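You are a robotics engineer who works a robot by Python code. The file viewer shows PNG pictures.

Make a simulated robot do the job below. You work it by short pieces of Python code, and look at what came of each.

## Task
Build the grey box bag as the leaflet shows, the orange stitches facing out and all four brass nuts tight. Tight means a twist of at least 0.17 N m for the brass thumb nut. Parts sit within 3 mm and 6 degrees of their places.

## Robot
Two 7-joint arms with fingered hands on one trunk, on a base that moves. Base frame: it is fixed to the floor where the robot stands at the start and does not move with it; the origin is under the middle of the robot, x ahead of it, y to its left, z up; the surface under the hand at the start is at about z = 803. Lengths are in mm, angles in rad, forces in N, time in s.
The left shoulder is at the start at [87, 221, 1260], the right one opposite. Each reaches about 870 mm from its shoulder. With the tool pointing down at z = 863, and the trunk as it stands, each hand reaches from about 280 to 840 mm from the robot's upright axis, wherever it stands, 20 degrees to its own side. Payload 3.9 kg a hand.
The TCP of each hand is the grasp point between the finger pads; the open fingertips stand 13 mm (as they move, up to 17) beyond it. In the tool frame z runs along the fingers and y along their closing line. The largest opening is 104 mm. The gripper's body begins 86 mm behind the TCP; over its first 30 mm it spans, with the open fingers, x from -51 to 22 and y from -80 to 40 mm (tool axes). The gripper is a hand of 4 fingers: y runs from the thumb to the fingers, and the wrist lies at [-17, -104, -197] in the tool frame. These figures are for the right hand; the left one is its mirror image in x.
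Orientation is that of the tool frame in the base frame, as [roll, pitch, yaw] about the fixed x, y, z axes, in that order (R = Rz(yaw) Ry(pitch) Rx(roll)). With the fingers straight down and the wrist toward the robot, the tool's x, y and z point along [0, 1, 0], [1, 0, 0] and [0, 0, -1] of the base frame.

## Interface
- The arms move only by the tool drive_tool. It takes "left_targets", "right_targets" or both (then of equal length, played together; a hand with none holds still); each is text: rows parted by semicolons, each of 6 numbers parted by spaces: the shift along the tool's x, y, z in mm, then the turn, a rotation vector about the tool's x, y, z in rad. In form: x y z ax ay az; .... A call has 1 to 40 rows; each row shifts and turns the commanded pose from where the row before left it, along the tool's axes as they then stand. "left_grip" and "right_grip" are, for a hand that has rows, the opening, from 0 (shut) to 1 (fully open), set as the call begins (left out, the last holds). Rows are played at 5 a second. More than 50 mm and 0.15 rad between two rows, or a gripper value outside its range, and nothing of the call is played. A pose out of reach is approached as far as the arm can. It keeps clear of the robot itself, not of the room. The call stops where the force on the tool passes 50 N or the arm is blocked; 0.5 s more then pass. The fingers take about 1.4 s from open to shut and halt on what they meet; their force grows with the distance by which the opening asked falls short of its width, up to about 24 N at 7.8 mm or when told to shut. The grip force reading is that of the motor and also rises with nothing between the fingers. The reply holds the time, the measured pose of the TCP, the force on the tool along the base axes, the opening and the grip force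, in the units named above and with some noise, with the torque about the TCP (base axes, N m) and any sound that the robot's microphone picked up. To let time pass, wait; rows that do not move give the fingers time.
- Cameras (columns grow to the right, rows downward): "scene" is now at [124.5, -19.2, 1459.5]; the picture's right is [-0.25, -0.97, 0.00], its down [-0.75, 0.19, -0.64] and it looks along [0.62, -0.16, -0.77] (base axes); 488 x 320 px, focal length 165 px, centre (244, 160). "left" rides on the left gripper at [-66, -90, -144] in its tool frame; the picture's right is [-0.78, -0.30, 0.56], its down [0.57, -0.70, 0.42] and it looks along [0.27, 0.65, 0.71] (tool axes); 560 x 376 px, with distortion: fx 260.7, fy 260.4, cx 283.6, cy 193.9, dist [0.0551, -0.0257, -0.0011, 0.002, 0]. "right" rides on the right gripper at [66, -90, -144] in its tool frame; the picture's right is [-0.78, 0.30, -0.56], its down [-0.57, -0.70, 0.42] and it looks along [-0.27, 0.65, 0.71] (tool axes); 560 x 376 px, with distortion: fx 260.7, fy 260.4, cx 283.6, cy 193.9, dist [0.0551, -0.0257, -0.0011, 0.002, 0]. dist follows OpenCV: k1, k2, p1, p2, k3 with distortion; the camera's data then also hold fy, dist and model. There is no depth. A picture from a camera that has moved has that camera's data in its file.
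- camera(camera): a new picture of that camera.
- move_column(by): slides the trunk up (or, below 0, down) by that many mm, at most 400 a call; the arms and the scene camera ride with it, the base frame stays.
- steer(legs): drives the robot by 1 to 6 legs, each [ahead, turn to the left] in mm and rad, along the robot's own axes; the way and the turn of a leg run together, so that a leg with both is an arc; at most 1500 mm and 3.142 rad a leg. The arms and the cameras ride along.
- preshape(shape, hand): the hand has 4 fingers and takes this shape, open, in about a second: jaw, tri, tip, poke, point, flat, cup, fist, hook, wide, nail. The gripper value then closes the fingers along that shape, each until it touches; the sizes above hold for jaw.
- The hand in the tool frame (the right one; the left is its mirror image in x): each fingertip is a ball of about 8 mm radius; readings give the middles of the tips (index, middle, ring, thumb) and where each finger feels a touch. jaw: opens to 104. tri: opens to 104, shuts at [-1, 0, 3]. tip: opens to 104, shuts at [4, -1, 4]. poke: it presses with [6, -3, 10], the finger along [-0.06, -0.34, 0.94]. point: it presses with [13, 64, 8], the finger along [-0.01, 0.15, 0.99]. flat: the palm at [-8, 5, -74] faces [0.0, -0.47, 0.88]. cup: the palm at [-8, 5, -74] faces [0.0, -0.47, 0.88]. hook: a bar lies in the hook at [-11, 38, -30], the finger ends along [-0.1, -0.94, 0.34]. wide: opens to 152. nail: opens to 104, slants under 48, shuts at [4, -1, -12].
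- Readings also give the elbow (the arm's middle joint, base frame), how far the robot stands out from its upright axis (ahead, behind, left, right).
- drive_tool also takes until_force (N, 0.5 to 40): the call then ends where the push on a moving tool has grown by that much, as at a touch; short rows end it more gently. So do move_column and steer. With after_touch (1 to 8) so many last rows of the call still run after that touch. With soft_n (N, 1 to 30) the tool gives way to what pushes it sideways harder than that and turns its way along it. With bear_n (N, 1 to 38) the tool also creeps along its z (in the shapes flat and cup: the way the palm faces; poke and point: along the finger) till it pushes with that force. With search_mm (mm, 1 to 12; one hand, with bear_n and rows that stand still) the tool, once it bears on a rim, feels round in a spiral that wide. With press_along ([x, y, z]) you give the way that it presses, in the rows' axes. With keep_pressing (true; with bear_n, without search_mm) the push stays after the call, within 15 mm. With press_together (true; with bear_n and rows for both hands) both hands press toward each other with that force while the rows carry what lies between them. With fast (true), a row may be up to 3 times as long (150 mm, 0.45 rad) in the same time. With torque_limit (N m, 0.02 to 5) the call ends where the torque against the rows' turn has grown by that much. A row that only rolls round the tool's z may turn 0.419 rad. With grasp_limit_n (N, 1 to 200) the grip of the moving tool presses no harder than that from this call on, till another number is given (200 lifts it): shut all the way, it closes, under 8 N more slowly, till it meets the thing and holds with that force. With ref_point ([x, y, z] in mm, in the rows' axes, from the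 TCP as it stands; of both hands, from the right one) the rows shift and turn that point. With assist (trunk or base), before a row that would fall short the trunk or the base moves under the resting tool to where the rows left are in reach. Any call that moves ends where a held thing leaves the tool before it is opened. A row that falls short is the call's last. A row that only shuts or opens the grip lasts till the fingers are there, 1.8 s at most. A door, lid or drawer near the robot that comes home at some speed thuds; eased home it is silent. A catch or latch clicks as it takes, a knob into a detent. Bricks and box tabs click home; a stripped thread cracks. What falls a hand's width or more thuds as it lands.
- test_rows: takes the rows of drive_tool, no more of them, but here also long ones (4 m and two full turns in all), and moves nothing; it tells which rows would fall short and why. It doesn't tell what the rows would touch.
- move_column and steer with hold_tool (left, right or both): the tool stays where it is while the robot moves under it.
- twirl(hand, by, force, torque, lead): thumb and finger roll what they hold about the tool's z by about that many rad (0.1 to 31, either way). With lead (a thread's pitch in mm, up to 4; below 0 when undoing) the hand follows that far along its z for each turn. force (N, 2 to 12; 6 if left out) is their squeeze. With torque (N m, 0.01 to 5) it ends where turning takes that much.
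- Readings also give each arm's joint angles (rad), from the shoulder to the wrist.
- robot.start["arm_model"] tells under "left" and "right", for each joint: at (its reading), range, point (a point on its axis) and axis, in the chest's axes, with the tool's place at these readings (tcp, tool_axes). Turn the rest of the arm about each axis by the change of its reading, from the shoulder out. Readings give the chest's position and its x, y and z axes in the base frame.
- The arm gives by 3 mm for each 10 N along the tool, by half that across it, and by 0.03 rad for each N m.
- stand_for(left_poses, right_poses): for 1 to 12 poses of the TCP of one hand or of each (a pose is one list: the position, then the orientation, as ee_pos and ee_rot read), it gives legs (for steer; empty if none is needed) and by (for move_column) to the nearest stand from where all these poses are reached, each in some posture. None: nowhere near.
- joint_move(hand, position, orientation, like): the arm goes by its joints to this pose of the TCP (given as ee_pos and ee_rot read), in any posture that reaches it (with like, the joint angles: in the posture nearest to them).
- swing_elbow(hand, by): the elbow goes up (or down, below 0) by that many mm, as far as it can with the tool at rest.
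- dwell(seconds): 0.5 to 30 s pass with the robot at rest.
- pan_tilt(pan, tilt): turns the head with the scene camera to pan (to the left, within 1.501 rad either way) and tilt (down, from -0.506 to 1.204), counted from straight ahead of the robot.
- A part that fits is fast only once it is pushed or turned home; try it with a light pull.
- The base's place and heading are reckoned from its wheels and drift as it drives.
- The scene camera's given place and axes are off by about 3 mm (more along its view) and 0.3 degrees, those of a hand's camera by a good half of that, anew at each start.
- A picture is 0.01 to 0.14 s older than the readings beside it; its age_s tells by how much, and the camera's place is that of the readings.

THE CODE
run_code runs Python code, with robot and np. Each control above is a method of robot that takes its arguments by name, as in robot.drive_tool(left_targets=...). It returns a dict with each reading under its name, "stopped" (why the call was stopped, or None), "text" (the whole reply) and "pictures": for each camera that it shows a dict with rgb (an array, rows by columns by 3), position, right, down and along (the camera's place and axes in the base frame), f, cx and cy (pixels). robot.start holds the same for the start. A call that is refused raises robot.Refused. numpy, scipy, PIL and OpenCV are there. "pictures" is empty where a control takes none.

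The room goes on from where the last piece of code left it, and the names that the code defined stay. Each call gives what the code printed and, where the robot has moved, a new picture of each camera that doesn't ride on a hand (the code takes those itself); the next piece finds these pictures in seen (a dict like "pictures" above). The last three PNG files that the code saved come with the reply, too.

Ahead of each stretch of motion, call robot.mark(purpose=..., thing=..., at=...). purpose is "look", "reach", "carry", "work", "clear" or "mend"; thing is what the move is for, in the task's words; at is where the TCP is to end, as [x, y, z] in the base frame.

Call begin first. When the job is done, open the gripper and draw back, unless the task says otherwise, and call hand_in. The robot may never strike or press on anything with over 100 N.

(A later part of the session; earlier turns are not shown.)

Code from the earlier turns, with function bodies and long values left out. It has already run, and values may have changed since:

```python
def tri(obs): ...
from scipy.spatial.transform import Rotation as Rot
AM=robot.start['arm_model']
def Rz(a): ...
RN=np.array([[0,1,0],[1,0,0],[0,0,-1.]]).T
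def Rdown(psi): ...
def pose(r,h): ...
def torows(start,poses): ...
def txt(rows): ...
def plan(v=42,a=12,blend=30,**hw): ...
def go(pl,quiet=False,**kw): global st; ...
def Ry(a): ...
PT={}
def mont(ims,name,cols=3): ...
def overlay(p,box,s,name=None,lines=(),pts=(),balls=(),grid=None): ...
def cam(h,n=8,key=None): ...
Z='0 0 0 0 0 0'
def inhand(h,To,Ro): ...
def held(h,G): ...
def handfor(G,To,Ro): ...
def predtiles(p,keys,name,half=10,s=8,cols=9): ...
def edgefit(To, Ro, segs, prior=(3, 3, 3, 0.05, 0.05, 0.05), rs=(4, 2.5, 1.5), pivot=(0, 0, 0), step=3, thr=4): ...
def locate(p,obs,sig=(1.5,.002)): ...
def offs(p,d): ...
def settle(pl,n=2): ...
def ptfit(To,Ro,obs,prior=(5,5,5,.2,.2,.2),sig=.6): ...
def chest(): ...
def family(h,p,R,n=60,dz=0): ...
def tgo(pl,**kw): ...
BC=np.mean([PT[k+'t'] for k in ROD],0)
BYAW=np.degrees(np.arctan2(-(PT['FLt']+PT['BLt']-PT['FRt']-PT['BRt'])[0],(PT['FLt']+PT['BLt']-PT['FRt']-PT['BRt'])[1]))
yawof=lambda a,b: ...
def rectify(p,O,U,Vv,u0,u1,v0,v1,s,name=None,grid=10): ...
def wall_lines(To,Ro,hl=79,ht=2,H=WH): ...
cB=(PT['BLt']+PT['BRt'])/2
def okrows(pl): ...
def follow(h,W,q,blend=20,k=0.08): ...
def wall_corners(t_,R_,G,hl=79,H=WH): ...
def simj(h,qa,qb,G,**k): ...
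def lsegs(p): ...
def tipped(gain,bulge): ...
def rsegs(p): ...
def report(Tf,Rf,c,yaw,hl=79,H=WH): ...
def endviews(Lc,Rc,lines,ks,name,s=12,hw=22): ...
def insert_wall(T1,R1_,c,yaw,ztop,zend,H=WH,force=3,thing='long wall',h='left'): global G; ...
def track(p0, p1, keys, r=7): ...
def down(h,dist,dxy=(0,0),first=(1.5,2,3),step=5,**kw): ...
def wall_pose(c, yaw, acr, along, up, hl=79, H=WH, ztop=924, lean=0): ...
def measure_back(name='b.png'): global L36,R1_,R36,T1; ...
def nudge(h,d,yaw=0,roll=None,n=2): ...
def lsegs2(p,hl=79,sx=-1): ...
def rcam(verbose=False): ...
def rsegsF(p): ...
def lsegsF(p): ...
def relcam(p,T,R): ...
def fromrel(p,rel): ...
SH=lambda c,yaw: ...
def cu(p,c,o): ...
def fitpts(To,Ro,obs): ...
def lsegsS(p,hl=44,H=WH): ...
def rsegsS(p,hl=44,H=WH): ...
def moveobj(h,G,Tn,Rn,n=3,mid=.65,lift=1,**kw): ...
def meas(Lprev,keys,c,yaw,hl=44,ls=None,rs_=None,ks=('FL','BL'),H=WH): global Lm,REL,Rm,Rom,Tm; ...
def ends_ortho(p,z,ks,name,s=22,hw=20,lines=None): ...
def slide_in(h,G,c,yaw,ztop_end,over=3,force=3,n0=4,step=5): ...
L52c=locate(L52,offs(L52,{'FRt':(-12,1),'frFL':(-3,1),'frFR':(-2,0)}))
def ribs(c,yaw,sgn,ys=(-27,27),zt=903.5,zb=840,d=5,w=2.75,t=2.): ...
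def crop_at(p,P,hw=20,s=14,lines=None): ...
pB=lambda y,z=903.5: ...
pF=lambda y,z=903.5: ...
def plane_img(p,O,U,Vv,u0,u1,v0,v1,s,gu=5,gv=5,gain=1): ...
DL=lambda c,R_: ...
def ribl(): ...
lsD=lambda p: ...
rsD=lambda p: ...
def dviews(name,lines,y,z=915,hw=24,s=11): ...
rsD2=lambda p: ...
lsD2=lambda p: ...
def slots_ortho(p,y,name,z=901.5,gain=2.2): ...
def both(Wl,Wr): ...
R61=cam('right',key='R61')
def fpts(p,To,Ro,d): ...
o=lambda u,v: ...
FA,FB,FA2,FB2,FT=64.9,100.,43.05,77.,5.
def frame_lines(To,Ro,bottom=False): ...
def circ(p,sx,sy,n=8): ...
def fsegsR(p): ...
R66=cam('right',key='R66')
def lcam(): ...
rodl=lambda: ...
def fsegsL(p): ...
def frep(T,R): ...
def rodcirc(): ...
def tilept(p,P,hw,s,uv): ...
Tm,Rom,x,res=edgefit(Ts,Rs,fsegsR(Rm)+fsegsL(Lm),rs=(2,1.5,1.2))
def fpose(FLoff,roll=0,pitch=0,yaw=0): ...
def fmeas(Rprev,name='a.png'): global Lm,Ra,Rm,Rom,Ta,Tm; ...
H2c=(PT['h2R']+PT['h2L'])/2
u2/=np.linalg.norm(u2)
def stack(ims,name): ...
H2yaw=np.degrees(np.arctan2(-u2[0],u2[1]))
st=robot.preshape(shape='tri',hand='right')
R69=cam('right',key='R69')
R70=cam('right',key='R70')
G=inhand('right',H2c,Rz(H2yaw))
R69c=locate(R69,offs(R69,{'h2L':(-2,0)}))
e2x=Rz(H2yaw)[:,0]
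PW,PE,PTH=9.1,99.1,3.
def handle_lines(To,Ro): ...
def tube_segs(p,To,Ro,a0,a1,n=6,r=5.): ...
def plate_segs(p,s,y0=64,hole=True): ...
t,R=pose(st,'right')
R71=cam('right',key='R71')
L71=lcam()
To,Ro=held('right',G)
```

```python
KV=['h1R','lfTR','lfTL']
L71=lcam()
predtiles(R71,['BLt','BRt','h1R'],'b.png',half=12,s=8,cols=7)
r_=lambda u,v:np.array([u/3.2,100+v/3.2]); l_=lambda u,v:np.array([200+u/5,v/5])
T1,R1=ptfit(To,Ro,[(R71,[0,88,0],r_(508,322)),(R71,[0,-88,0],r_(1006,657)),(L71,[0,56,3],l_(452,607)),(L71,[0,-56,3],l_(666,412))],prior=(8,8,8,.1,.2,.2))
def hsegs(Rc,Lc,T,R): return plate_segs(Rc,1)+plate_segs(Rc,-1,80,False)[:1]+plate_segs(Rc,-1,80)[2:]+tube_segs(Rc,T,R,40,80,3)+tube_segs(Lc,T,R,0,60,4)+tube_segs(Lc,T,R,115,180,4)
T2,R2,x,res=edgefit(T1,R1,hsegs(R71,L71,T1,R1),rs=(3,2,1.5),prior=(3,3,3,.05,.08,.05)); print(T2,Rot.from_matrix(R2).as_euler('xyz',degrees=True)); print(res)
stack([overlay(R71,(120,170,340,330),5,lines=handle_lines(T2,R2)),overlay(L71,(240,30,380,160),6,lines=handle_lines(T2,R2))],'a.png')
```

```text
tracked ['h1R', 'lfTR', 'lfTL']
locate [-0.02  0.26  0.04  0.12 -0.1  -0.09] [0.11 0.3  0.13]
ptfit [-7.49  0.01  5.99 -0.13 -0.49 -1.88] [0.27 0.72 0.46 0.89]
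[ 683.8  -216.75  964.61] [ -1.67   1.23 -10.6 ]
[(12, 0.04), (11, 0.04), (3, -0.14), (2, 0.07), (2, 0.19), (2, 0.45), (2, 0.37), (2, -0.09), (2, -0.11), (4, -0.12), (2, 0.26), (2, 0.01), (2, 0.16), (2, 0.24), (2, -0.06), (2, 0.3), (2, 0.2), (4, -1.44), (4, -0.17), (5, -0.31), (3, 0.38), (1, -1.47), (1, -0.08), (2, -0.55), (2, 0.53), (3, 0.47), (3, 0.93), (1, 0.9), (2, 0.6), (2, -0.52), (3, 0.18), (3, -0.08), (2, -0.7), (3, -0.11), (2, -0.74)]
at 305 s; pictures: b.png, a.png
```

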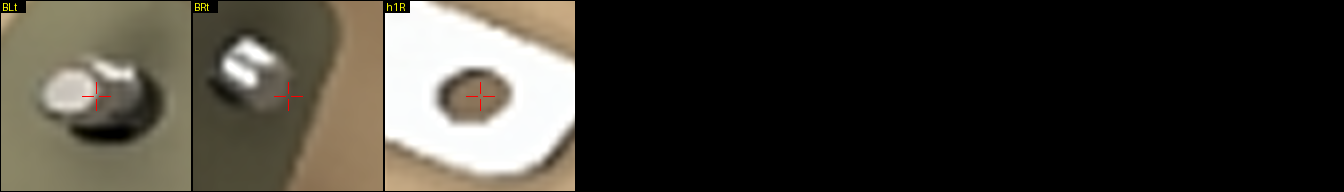

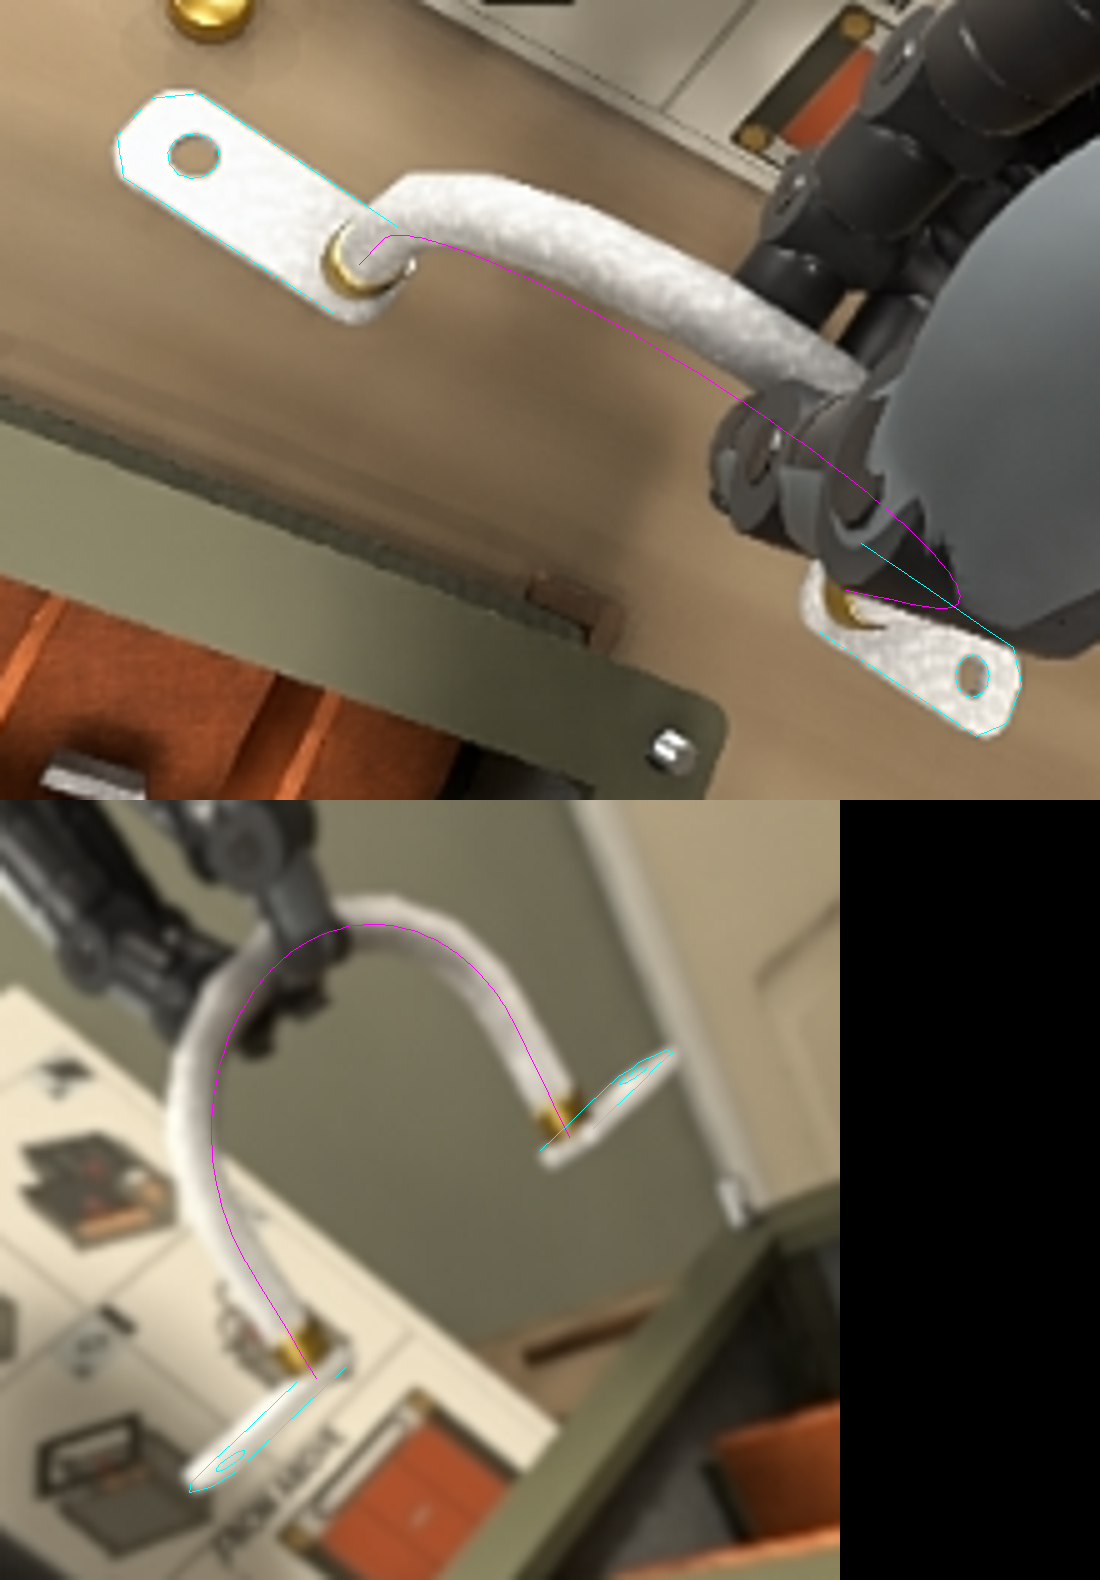

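```python
R71c=locate(R71,offs(R71,{'BLt':(-28,-5),'BRt':(-18,-7),'h1R':(-6,0)}),sig=(2.5,.003))
To2,Ro2=fromrel(R71c,relcam(R71,T2,R2)); Ro2=Ro2@Ry(6.5)
T2,R2=To2,Ro2
for rs in ((4,2.5),(2,1.5)):
    T2,R2,x,res=edgefit(T2,R2,hsegs(R71c,L71,T2,R2),rs=rs,prior=(3,3,3,.05,.08,.05))
print(T2,Rot.from_matrix(R2).as_euler('xyz',degrees=True)); print([r[1] for r in res])
stack([overlay(R71c,(120,170,340,330),5,lines=handle_lines(T2,R2)),overlay(L71,(240,30,380,160),6,lines=handle_lines(T2,R2))],'a.png')
```

```text
locate [ 0.49 -3.42  1.28  4.31  0.79 -0.96] [0.51 0.22 0.51]
[ 683.46 -219.76  968.42] [  0.99   7.84 -10.19]
[0.08, 0.05, -0.55, 0.12, 0.22, 0.37, 0.38, 0.18, 0.07, -0.3, 0.09, -0.22, -0.05, 0.11, 0.11, 0.26, -0.05, 1.01, 0.28, 0.2, -0.33, -0.33, -1.29, -1.0, 0.59, -0.7, 0.9, 0.43, 0.46, 0.25, -1.04, 0.22, 0.37, -0.58, 0.24, -0.54]
at 305 s; pictures: a.png
```

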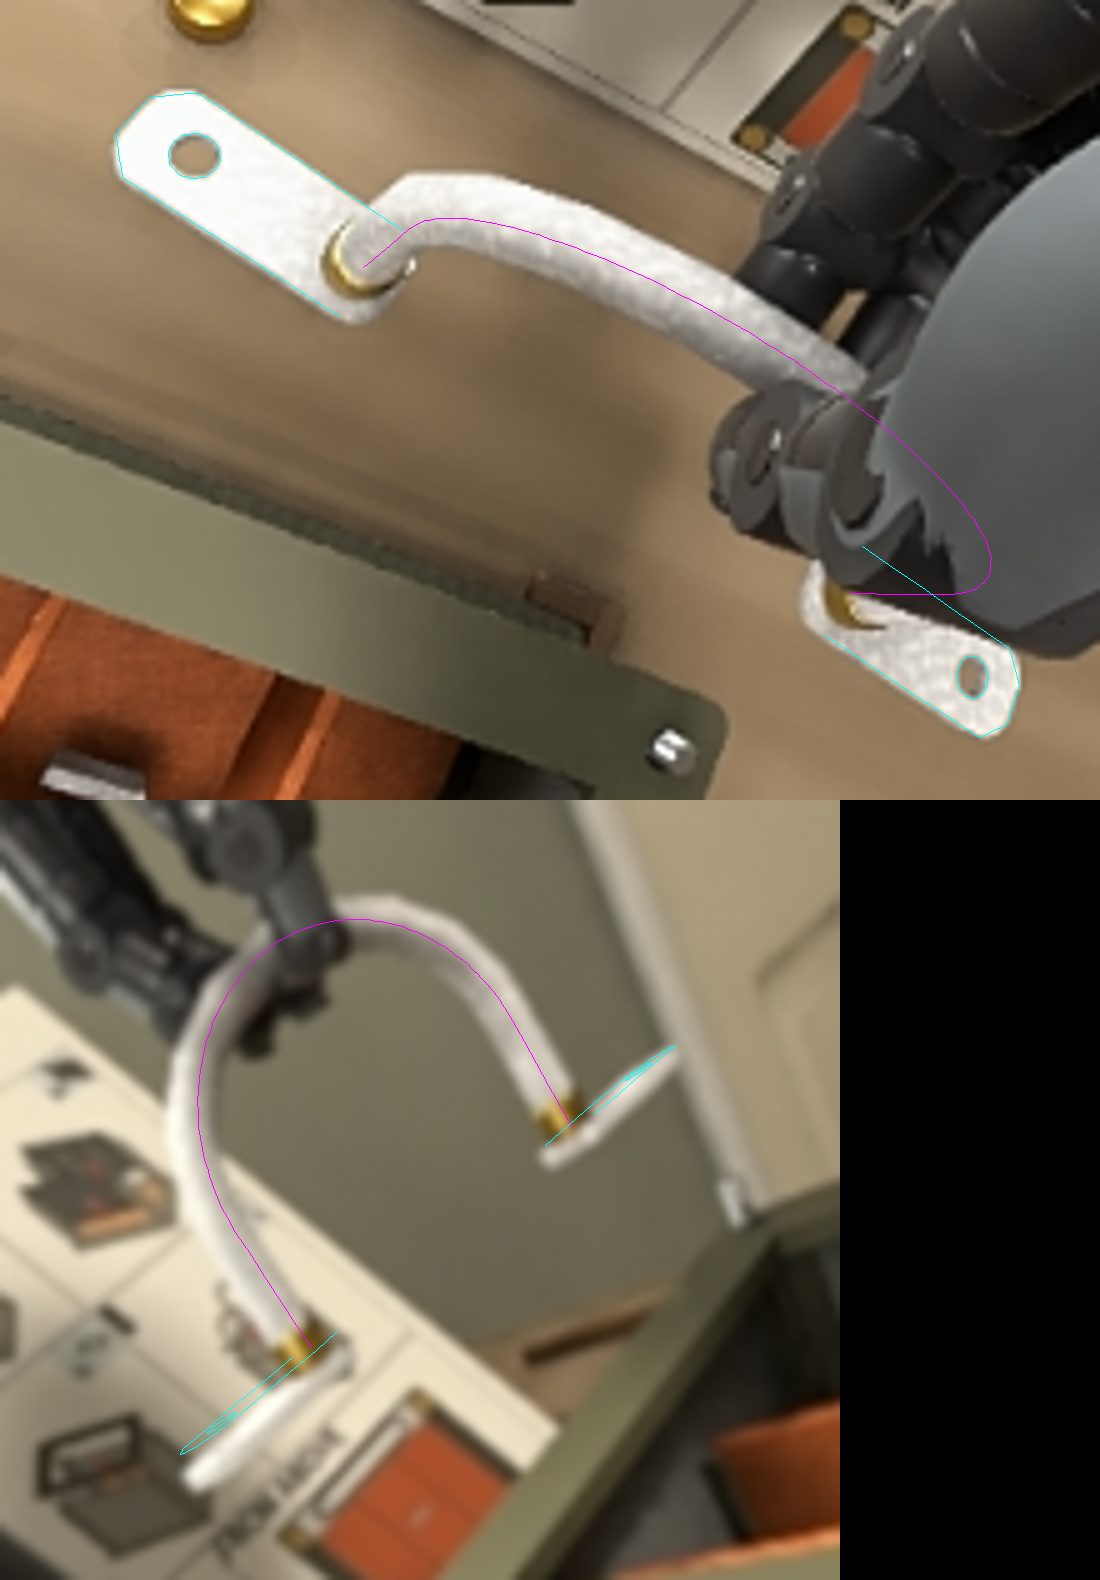

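```python
def leg_segs(p,To,Ro,s,r=5.,z0=9,z1=30):
    cam_=Ro.T@(p['position']-To); n=np.cross(np.array([0,s*55.7,20])-cam_,[0,0,1]); n/=np.linalg.norm(n)
    return [(p,np.array([0,s*55.7,z0])+e*r*n,np.array([0,s*55.7,z1])+e*r*n) for e in (-1,1)]
def side_segs(p,s,sx=-1): return [(p,[sx*PW,s*(52 if s<0 else 60),-PTH],[sx*PW,s*94,-PTH]),(p,[-sx*PW,s*72,0],[-sx*PW,s*94,0])]
def hsegs(Rc,Lc,T,R): return plate_segs(Rc,1)+plate_segs(Rc,-1,80,False)[:1]+plate_segs(Rc,-1,80)[2:]+tube_segs(Rc,T,R,55,85,3)+leg_segs(Lc,T,R,1)+leg_segs(Lc,T,R,-1)+side_segs(Lc,1)+side_segs(Lc,-1)[:1]
T1,R1=ptfit(T2,R2,[(R71c,[0,88,0],r_(508,322)),(R71c,[0,-88,0],r_(1006,657)),(L71,[0,56,4],l_(452,607)),(L71,[0,-56,4],l_(666,412))],prior=(8,8,8,.1,.01,.2))
print(T1,Rot.from_matrix(R1).as_euler('xyz',degrees=True))
T2,R2=T1,R1
for rs in ((2.5,1.5),(1.5,1.2)):
    T2,R2,x,res=edgefit(T2,R2,hsegs(R71c,L71,T2,R2),rs=rs,prior=(3,3,3,.05,.08,.05))
print(T2,Rot.from_matrix(R2).as_euler('xyz',degrees=True)); print([r[1] for r in res])
stack([overlay(R71c,(120,170,340,330),5,lines=handle_lines(T2,R2)),overlay(L71,(240,30,380,160),6,lines=handle_lines(T2,R2))],'a.png')
```

```text
ptfit [ 0.63  0.78 -1.4  -1.72  0.02 -0.29] [0.17 0.23 0.09 0.58]
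[ 684.09 -218.98  967.02] [ -0.72   7.55 -10.71]
[ 683.79 -219.66  966.34] [ -0.08   7.75 -10.49]
[0.22, -0.11, -0.06, -0.08, -0.07, 0.21, 0.41, 0.28, 0.08, -0.37, -0.18, 0.0, 0.37, 0.27, -0.09, -0.06, -0.25, 0.37, -0.38, 0.4, -0.2, -0.1, -0.58, -0.03, 0.45, -0.02, -1.08, 0.36, -0.54]
at 305 s; pictures: a.png
```

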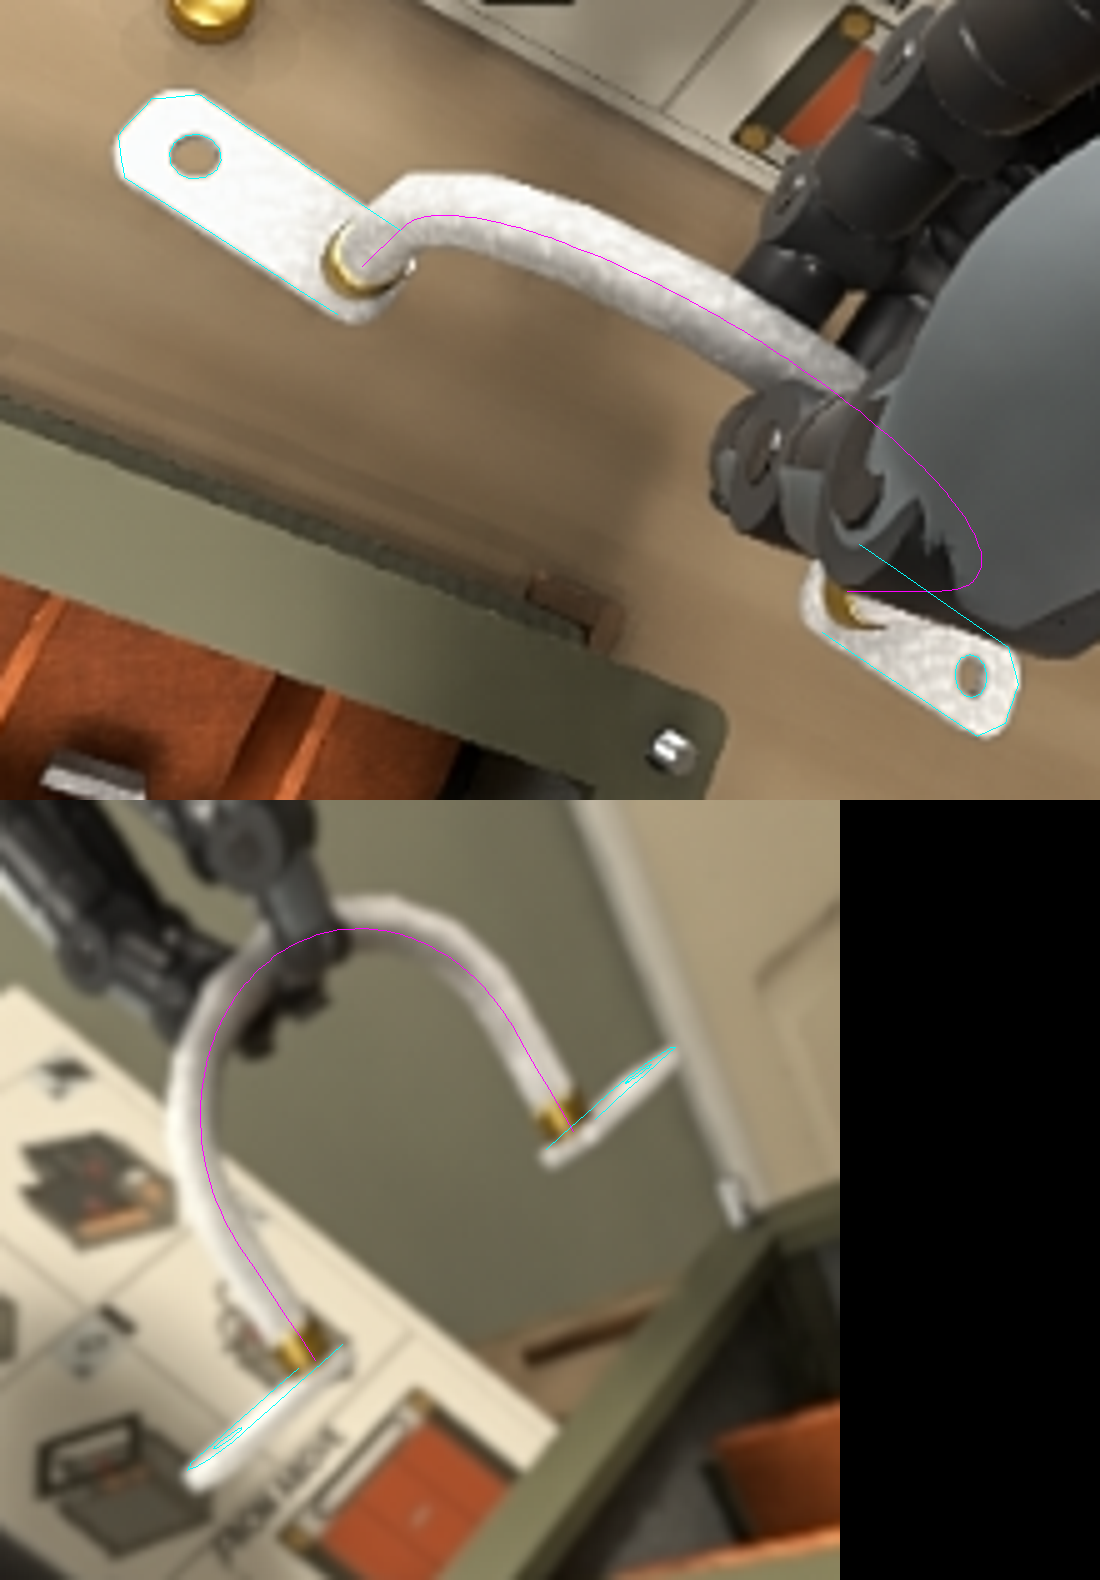

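```python
RELH=relcam(R71c,T2,R2)
G=inhand('right',T2+[0,1.5,0],R2)
th,Rh=handfor(G,np.r_[cB[:2],943+7+PTH],Rz(BYAW))
tgo(settle(plan(right=[(th+[0,0,14],Rh),(th,Rh)],v=18,a=6,blend=10),4))
R72=cam('right',key='R72'); L72=lcam()
To,Ro=fromrel(R72,RELH)
def hrep(T,R,ks=('BL','BR')):
    for k,s in zip(ks,(1,-1)): print(k,(T+R@[0,s*88,-PTH]-PT[k+'t']).round(1),end='  ')
    print('rot',Rot.from_matrix(Rz(-BYAW)@R).as_euler('xyz',degrees=True))
hrep(To,Ro)
overlay(R72,(0,100,420,376),3.2,'a.png',lines=handle_lines(To,Ro)+rodcirc()+[(l,(0,255,0)) for l in frame_lines(np.r_[BC[:2],929.6],Rz(BYAW))])
overlay(L72,(250,30,420,190),6,'b.png',lines=handle_lines(To,Ro)+rodcirc())
```

```text
t 307.0 stopped None
right [ 638.5 -174.9 1027.6] [-2.962, 0.001, 1.571] F [-0.3  0.5 -0.8] M [-0.01, 0.02, 0.03] w 6.5 g 13.7
right joints allow a turn about the tool's z of: [0.873, -4.014]
right_mean force [-0.26, 0.09, -0.27]
right_touch [[7.7, 6.4, 2.6], [-10.2, 4.6, 1.0], None, [-0.1, -4.4, 0.6]]
tracked ['h1R', 'lfTR', 'lfTL']
locate [ 0.07 -0.04 -0.02  0.21 -0.1  -0.25] [0.17 0.08 0.25]
BL [ 2.  -1.1  7. ]  BR [ 2.1 -0.5  7.2]  rot [-0.04  0.1   0.03]
at 307 s; pictures: scene, a.png, b.png
```

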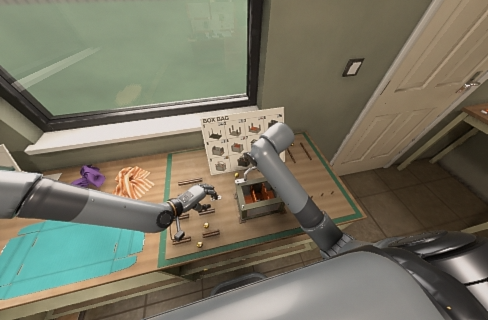

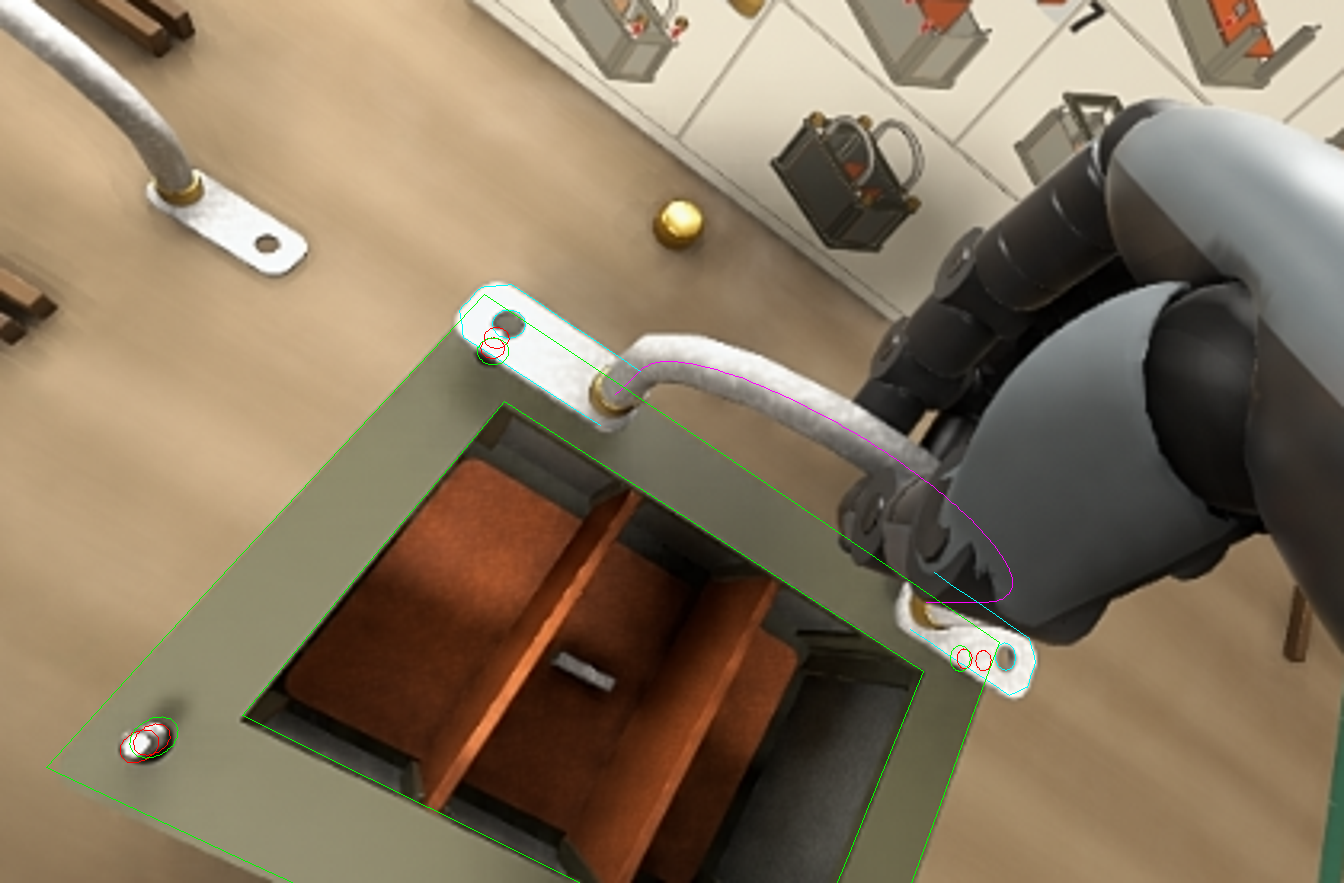

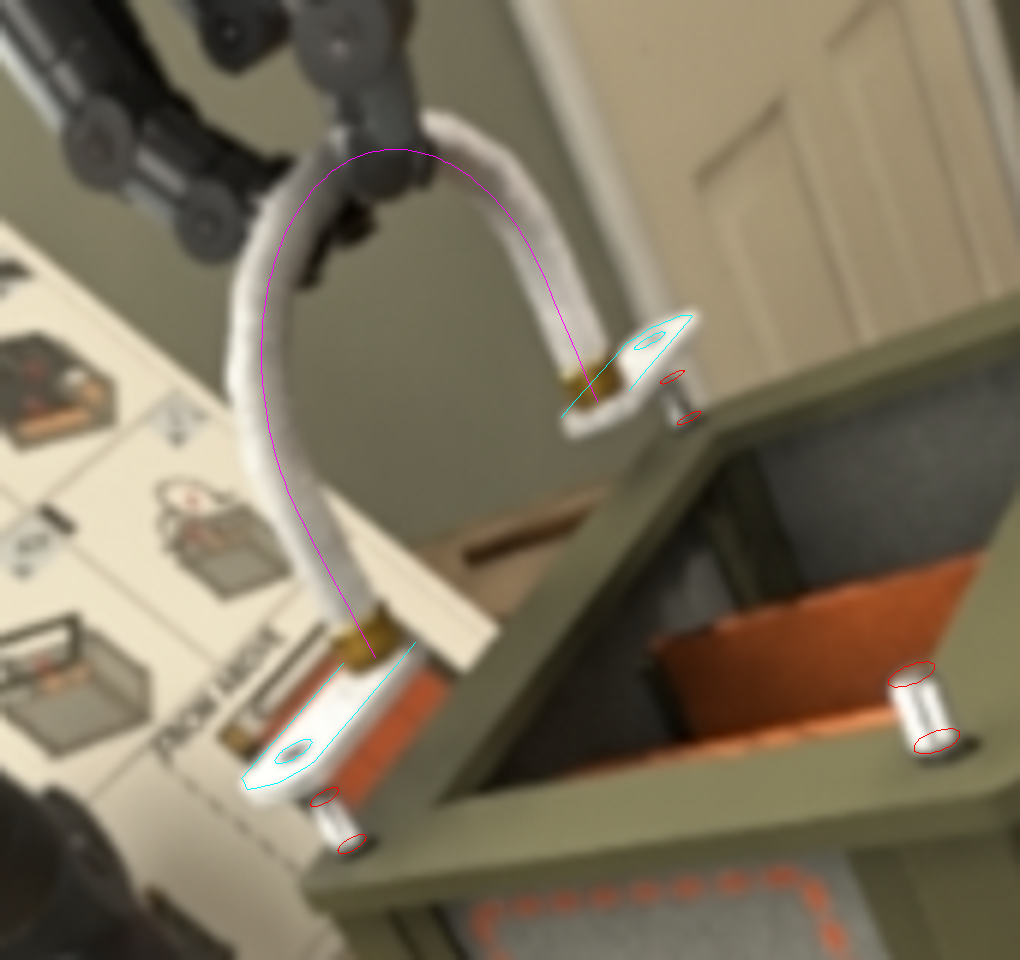

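```python
def frame_all(p): return [(p,[-FA,90,0],[-FA,-90,0]),(p,[-FA2,74,0],[-FA2,-74,0]),(p,[-40,FB2,0],[40,FB2,0]),(p,[-55,FB,0],[45,FB,0]),(p,[FA2,74,0],[FA2,-74,0]),(p,[-40,-FB2,0],[40,-FB2,0]),(p,[-55,-FB,0],[40,-FB,0])]
F0=np.r_[BC[:2],929.8]
FT_,FR_,x,res=edgefit(F0,Rz(BYAW),frame_all(R71c)+[(R71c,[FA,90,0],[FA,-90,0])]+fsegsL(L71),rs=(2.5,1.5,1.2),prior=(1,1,.5,.002,.002,.006)); print(FT_-F0,Rot.from_matrix(Rz(-BYAW)@FR_).as_euler('xyz',degrees=True),res)
def loc_frame(p,segs=None,sig=(2,2,2,.003,.003,.003)):
    segs=segs or frame_all
    pv=FR_.T@(p['position']-FT_)
    T,R,x,res=edgefit(FT_,FR_,segs(p),prior=sig,rs=(4,2,1.2),pivot=pv)
    q=fromcam=dict(p); A=FR_@R.T
    q['position']=FT_+A@(p['position']-T)
    for k in ('right','down','along'): q[k]=A@p[k]
    print('loc_frame',q['position']-p['position'],Rot.from_matrix(A).as_rotvec()*1e3,[r[1] for r in res]); return q
R72c=loc_frame(R72)
predtiles(R72c,['FLt','h1R'],'b.png',half=12,s=8,cols=7)
To,Ro=fromrel(R72c,RELH); hrep(To,Ro)
T2,R2=To,Ro
T2,R2,x,res=edgefit(T2,R2,hsegs(R72c,L72,T2,R2),rs=(1.5,1.2),prior=(3,3,3,.05,.08,.05)); hrep(T2,R2)
def hviews(Rc,Lc,T,R,ks=('BL','BR'),name='a.png'):
    ln=handle_lines(T,R)[1:]+rodcirc()
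    mont([crop_at(p,PT[k+'t']+[0,0,2],14,16,ln) for p in (Rc,Lc) for k in ks],name,2)
hviews(R72c,L72,T2,R2)
```

```text
[-0.79 -0.67  0.07] [-0.14 -0.15  0.3 ] [(37, 0.01), (17, 0.22), (40, -0.14), (3, -0.51), (14, -0.55), (40, 0.35), (16, -0.52), (14, 0.73), (34, -0.12), (17, -0.12), (10, 0.22), (25, 0.22), (18, -0.62), (16, -0.03)]
loc_frame [-0.42 -0.1  -0.98] [-1.38 -1.24 -0.1 ] [-0.2, 0.13, -0.01, 0.01, -0.02, -0.01, 0.03]
BL [ 1.9 -1.5  6.1]  BR [ 1.9 -0.9  6.5]  rot [-0.12  0.03  0.02]
BL [ 1.3 -1.5  7.2]  BR [ 1.1 -1.   6.9]  rot [ 0.08  0.42 -0.05]
at 307 s; pictures: b.png, a.png
```

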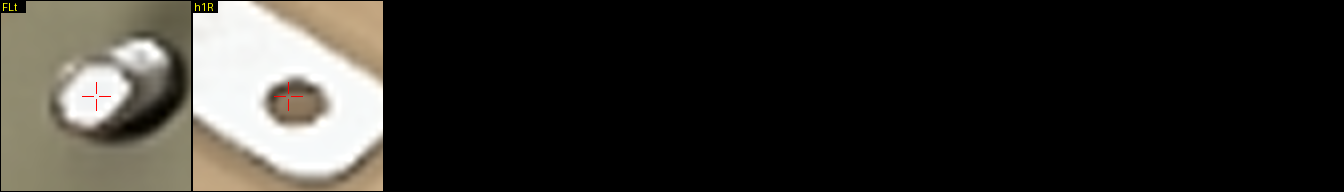

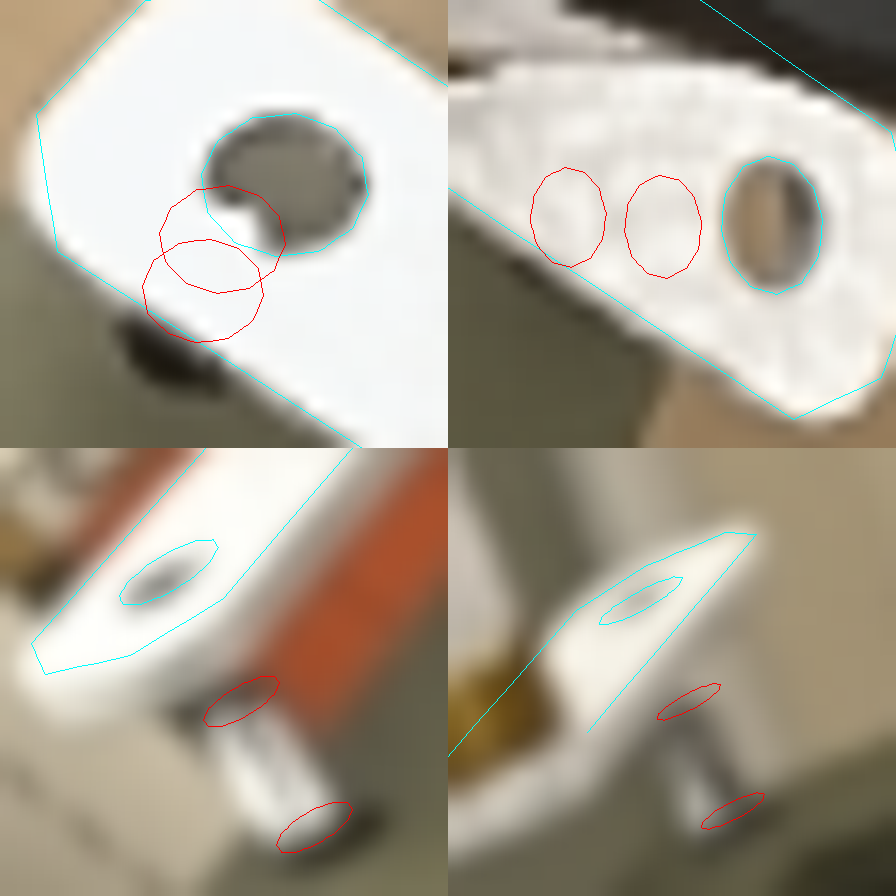

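```python
RELH=relcam(R72c,T2,R2); G=inhand('right',T2+[.2,0,-.3],R2)
moveobj('right',G,np.r_[cB[:2],943+1.3+PTH],Rz(BYAW),n=3)
def hmeas(h='right',ks=('BL','BR')):
    global Hc,Vc,Tm,Rom
    Hc=loc_frame(cam('right')); Vc=lcam()
    To,Ro=fromrel(Hc,RELH); hrep(To,Ro,ks)
    Tm,Rom,x,res=edgefit(To,Ro,hsegs(Hc,Vc,To,Ro),rs=(2.5,1.5,1.2),prior=(3,3,3,.05,.08,.05)); hrep(Tm,Rom,ks)
    hviews(Hc,Vc,Tm,Rom,ks)
hmeas()
```

```text
t 308.1 stopped None
right [ 636.8 -173.6 1022.2] [-2.972, 0.004, 1.572] F [ 0.2  0.2 -0.5] M [0.02, -0.03, 0.01] w 6.5 g 13.6
right joints allow a turn about the tool's z of: [0.873, -4.014]
right_mean force [0.23, 0.22, -0.12]
right_touch [[8.3, 6.3, 2.3], [-11.0, 5.1, 1.2], None, [0.4, -5.1, -0.5]]
loc_frame [-0.3  -0.28 -0.64] [-0.85 -0.95 -1.1 ] [-0.16, 0.13, -0.01, 0.01, -0.03, -0.02, -0.01]
tracked ['h1R', 'lfTR', 'lfTL']
locate [ 0.01 -0.17 -0.04  0.    0.03 -0.12] [0.02 0.09 0.11]
BL [ 0.3 -0.6  1.9]  BR [ 0.1 -0.   2. ]  rot [-0.04 -0.14 -0.05]
BL [ 0.2 -0.6  2. ]  BR [ 0.1 -0.   2. ]  rot [-0.02 -0.14 -0.05]
at 308 s; pictures: scene, a.png
```

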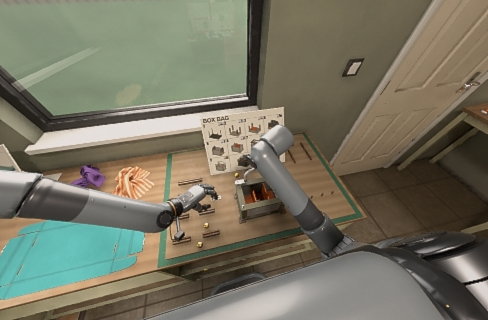

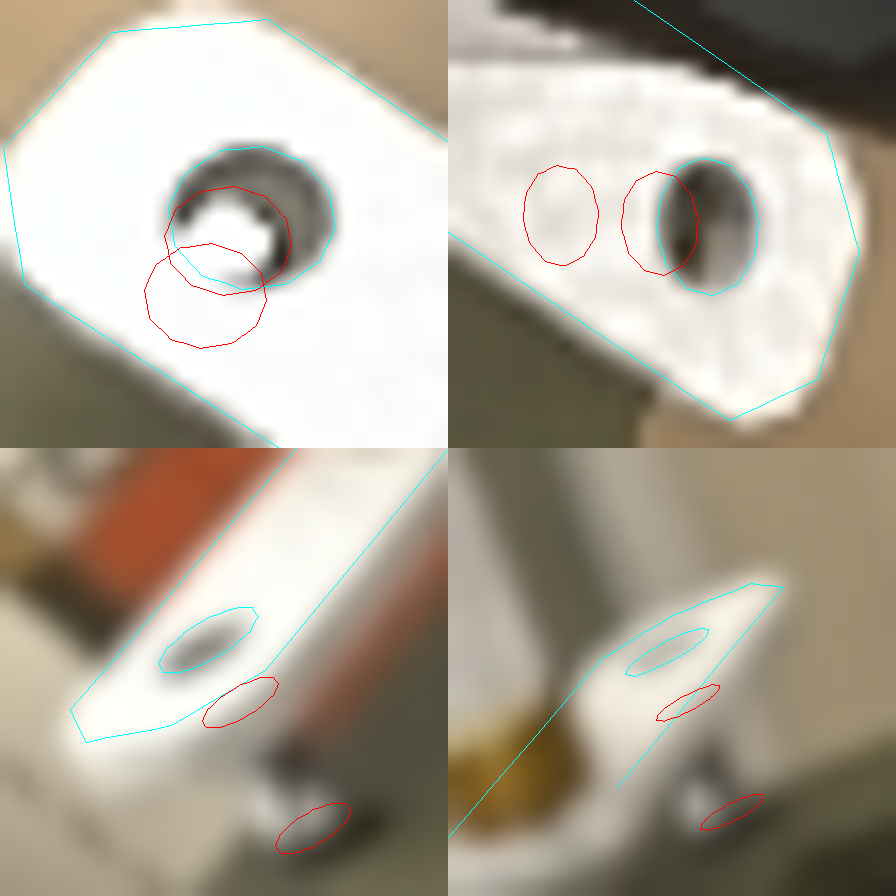

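```python
RELH=relcam(Hc,Tm,Rom)
tr,Rr=pose(st,'right')
go(settle({'right_targets':txt(torows((tr,Rr),[(tr+[-.1,.3,-z],Rr) for z in (1.5,3.5,6)]))},2),until_force=2)
hmeas()
```

```text
t 309.3 stopped None
right [ 636.7 -172.3 1015. ] [-2.972, 0.004, 1.572] F [ 0.3 -0.5 -0.7] M [0.0, 0.02, -0.01] w 6.3 g 13.9
right joints allow a turn about the tool's z of: [0.873, -4.014]
right_mean force [-0.08, -0.35, -0.01]
right_touch [[8.4, 5.6, 1.9], [-11.5, 4.9, 0.9], None, [0.0, -4.7, 0.2]]
loc_frame [-0.62 -1.22 -0.07] [-0.93 -0.78 -0.91] [-0.18, 0.09, -0.0, 0.01, -0.05, 0.01, -0.02]
tracked ['h1R', 'lfTR', 'lfTL']
locate [-0.02  0.22  0.02 -0.02 -0.04  0.15] [0.04 0.04 0.06]
BL [-0.2 -0.2 -4.7]  BR [-0.4  0.3 -4.6]  rot [-0.03 -0.13 -0.04]
BL [-0.3 -0.1 -4.5]  BR [-0.2  0.5 -4.6]  rot [ 0.03 -0.11  0.02]
at 309 s; pictures: scene, a.png
```

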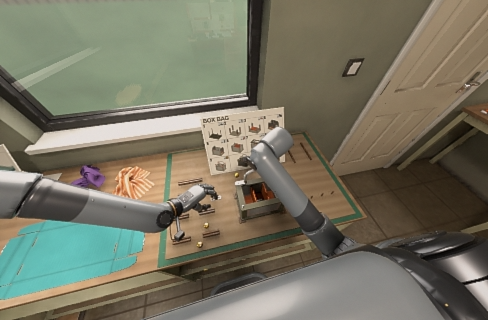

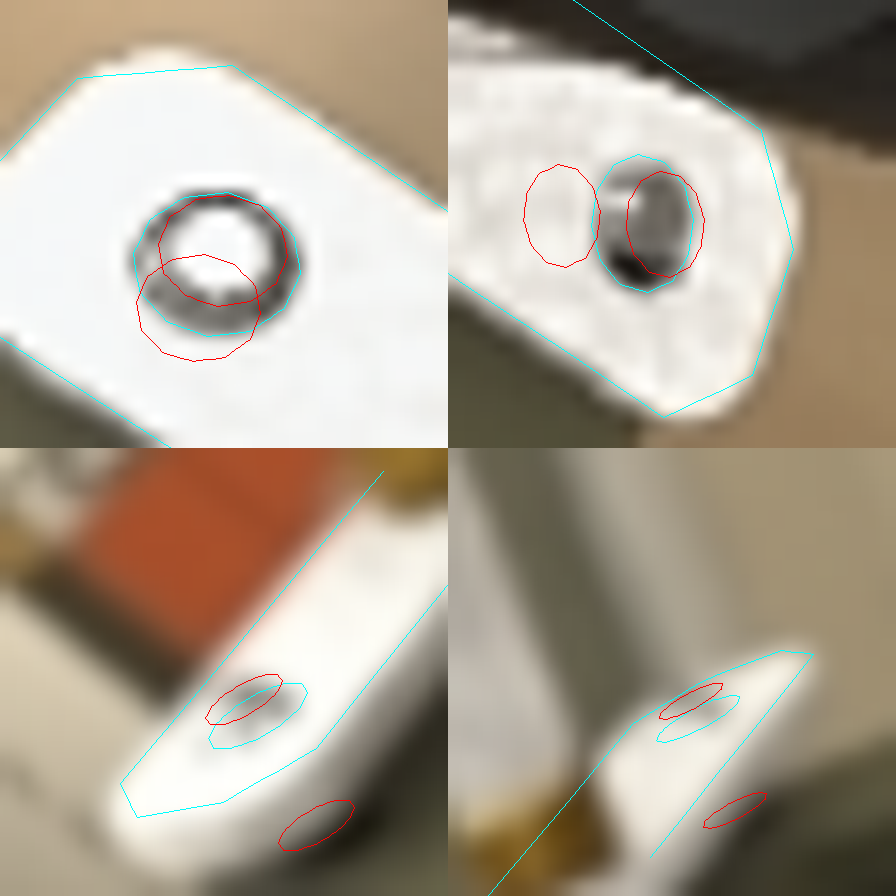

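```python
RELH=relcam(Hc,Tm,Rom)
tr,Rr=pose(st,'right')
go({'right_targets':txt(torows((tr,Rr),[(tr+[.1,0,-z],Rr) for z in (2.5,5.5,8,10,12)]))},until_force=2.5)
hmeas()
N4=np.array([905,-495,813.]); N1=np.array([763,-109,813.])
for psi in (-13,-35):
    print(psi,robot.stand_for(right_poses=[[*N4,*Rot.from_matrix(Rdown(psi)).as_euler('xyz')],[*(N4+[0,0,60]),*Rot.from_matrix(Rdown(psi)).as_euler('xyz')]])['text'])
for p,nm in ((R66,'R66'),): overlay(p,(260,50,340,120),12,'b.png')
```

```text
t 310.7 stopped stopped in row 5 (right hand): the force on the tool changed by as much as was asked; the commanded pose now lies on the row's line, as far along as the tool got
right [ 636.1 -172.5 1008.1] [-2.972, 0.004, 1.57] F [-0.5 -0.4  0.8] M [-0.02, -0.01, -0.02] w 5.5 g 14.2
right joints allow a turn about the tool's z of: [1.047, -4.014]
stopped in row 5 (right hand): the force on the tool changed by as much as was asked; the commanded pose now lies on the row's line, as far along as the tool got
right_touch [[7.2, 4.7, 1.4], [-11.6, 4.4, 1.3], None, [-0.7, -4.4, -0.7]]
loc_frame [-0.06 -0.54 -0.35] [-1.12 -1.43  0.61] [-0.2, 0.11, -0.01, -0.0, -0.03, -0.01, -0.02]
tracked ['h1R', 'lfTR', 'lfTL']
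locate [-0.07  0.08 -0.04 -0.05  0.08  0.22] [0.09 0.09 0.06]
BL [ -0.    0.5 -11.7]  BR [ -0.1   1.  -11.7]  rot [ 0.02 -0.14 -0.  ]
BL [ -1.3   0.7 -11.9]  BR [ 1.2  1.2 -9.4]  rot [-0.82 -0.59  0.79]
-13 legs: [[0.0, 1.326], [-309.2, 0.0], [0.0, -0.279]]
by: -300.0
-35 legs: [[0.0, 1.326], [-309.2, 0.0], [0.0, -0.279]]
by: -300.0
at 311 s; pictures: scene, a.png, b.png
```

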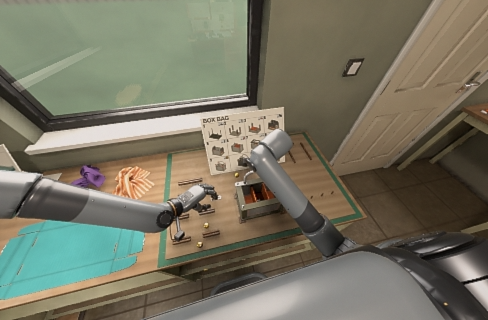

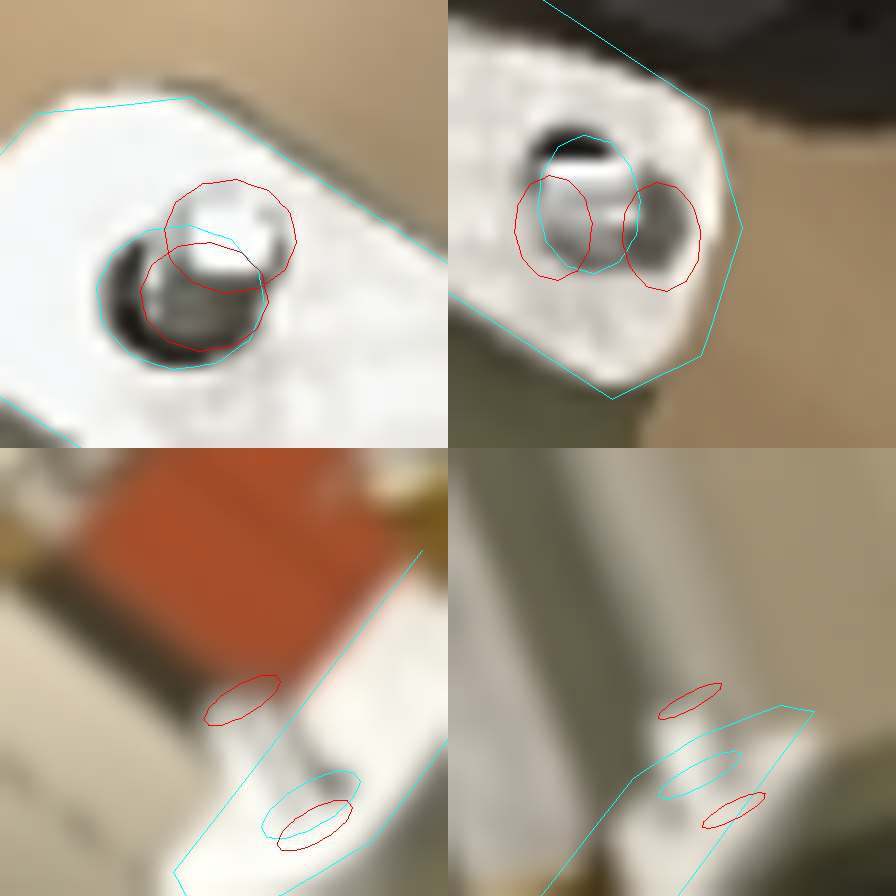

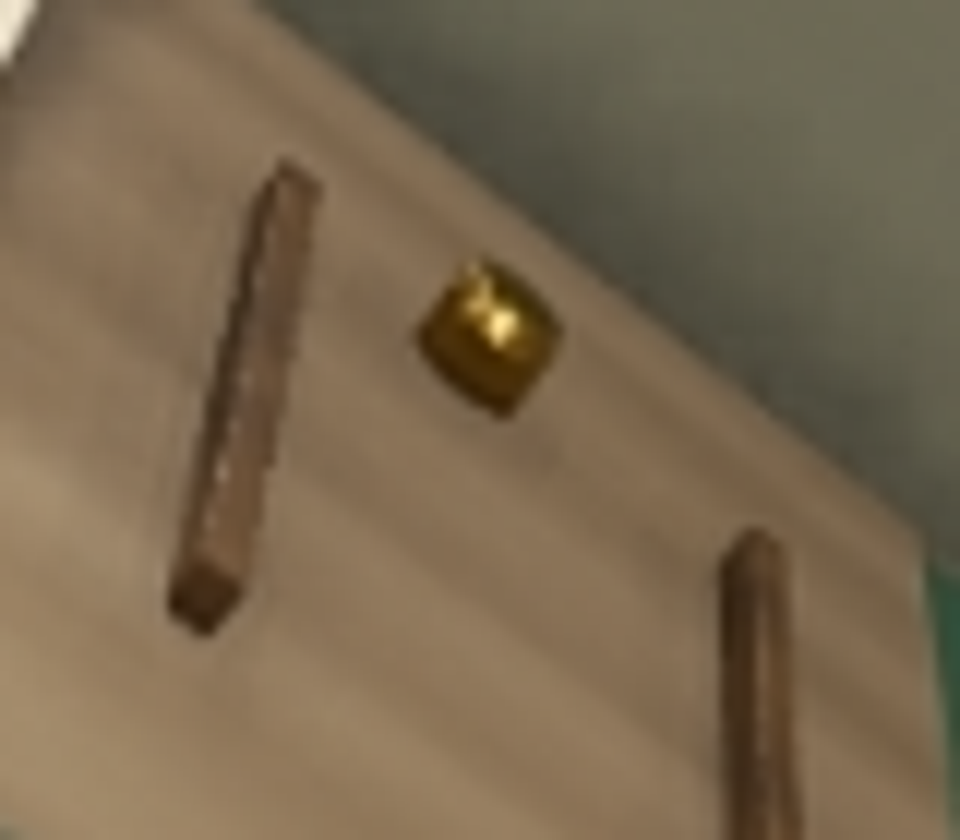

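```python
print(AM['right']['rng'].round(2).tolist())
print(np.linalg.norm(AM['right']['P'][3]-AM['right']['P'][1]),np.linalg.norm(AM['right']['P'][5]-AM['right']['P'][3]),AM['right']['P'].round())
# far nut position from two right-camera views and the scene
a=np.array([260+490/12,50+338/12]); X,res=tri([(R66,a),(R61,np.array([847,81])/2.5),(L52c,np.array([450,734])/2.5)]); print(X,res)
N4=np.r_[X[:2],813]
for dz in (0,-150,-250,-350):
    for dx in (0,40,80):
        out=[]
        for psi,tilt in ((-13,0),(-35,0),(-25,-10)):
            R_=Rz(psi)@Ry(tilt)@RN
            f=family('right',N4-[dx,0,3],R_,n=14,dz=dz); out.append(round(f[0][0],2) if f else None)
        print(dz,dx,out)
```

```text
[[-1.15, 2.97], [-0.4, 2.57], [-2.57, 2.57], [0.03, 2.51], [-2.86, 2.86], [-2.01, 2.01], [-3.0, 3.0]]
290.76232562008437 352.25231014146664 [[  70. -154.    0.]
 [  73. -223.    0.]
 [  64. -271.   72.]
 [  71. -394.  236.]
 [ 159. -388.  165.]
 [ 352. -349.   27.]
 [ 385. -349.  -16.]]
[ 906.97 -493.94  817.14] [1.9 1.7 0.5]
0 0 [None, None, None]
0 40 [None, None, None]
0 80 [None, None, np.float64(0.44)]
-150 0 [None, None, np.float64(0.59)]
-150 40 [np.float64(0.84), np.float64(0.74), np.float64(1.03)]
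-150 80 [np.float64(1.11), np.float64(0.65), np.float64(0.6)]
-250 0 [np.float64(0.67), np.float64(0.76), np.float64(0.97)]
-250 40 [np.float64(1.05), np.float64(0.85), np.float64(1.21)]
-250 80 [np.float64(1.17), np.float64(1.01), np.float64(1.04)]
-350 0 [np.float64(0.75), np.float64(0.86), np.float64(0.63)]
-350 40 [np.float64(0.92), np.float64(0.6), np.float64(1.03)]
-350 80 [np.float64(0.97), np.float64(0.98), np.float64(0.93)]
at 311 s; pictures: none, as the robot has not moved
```

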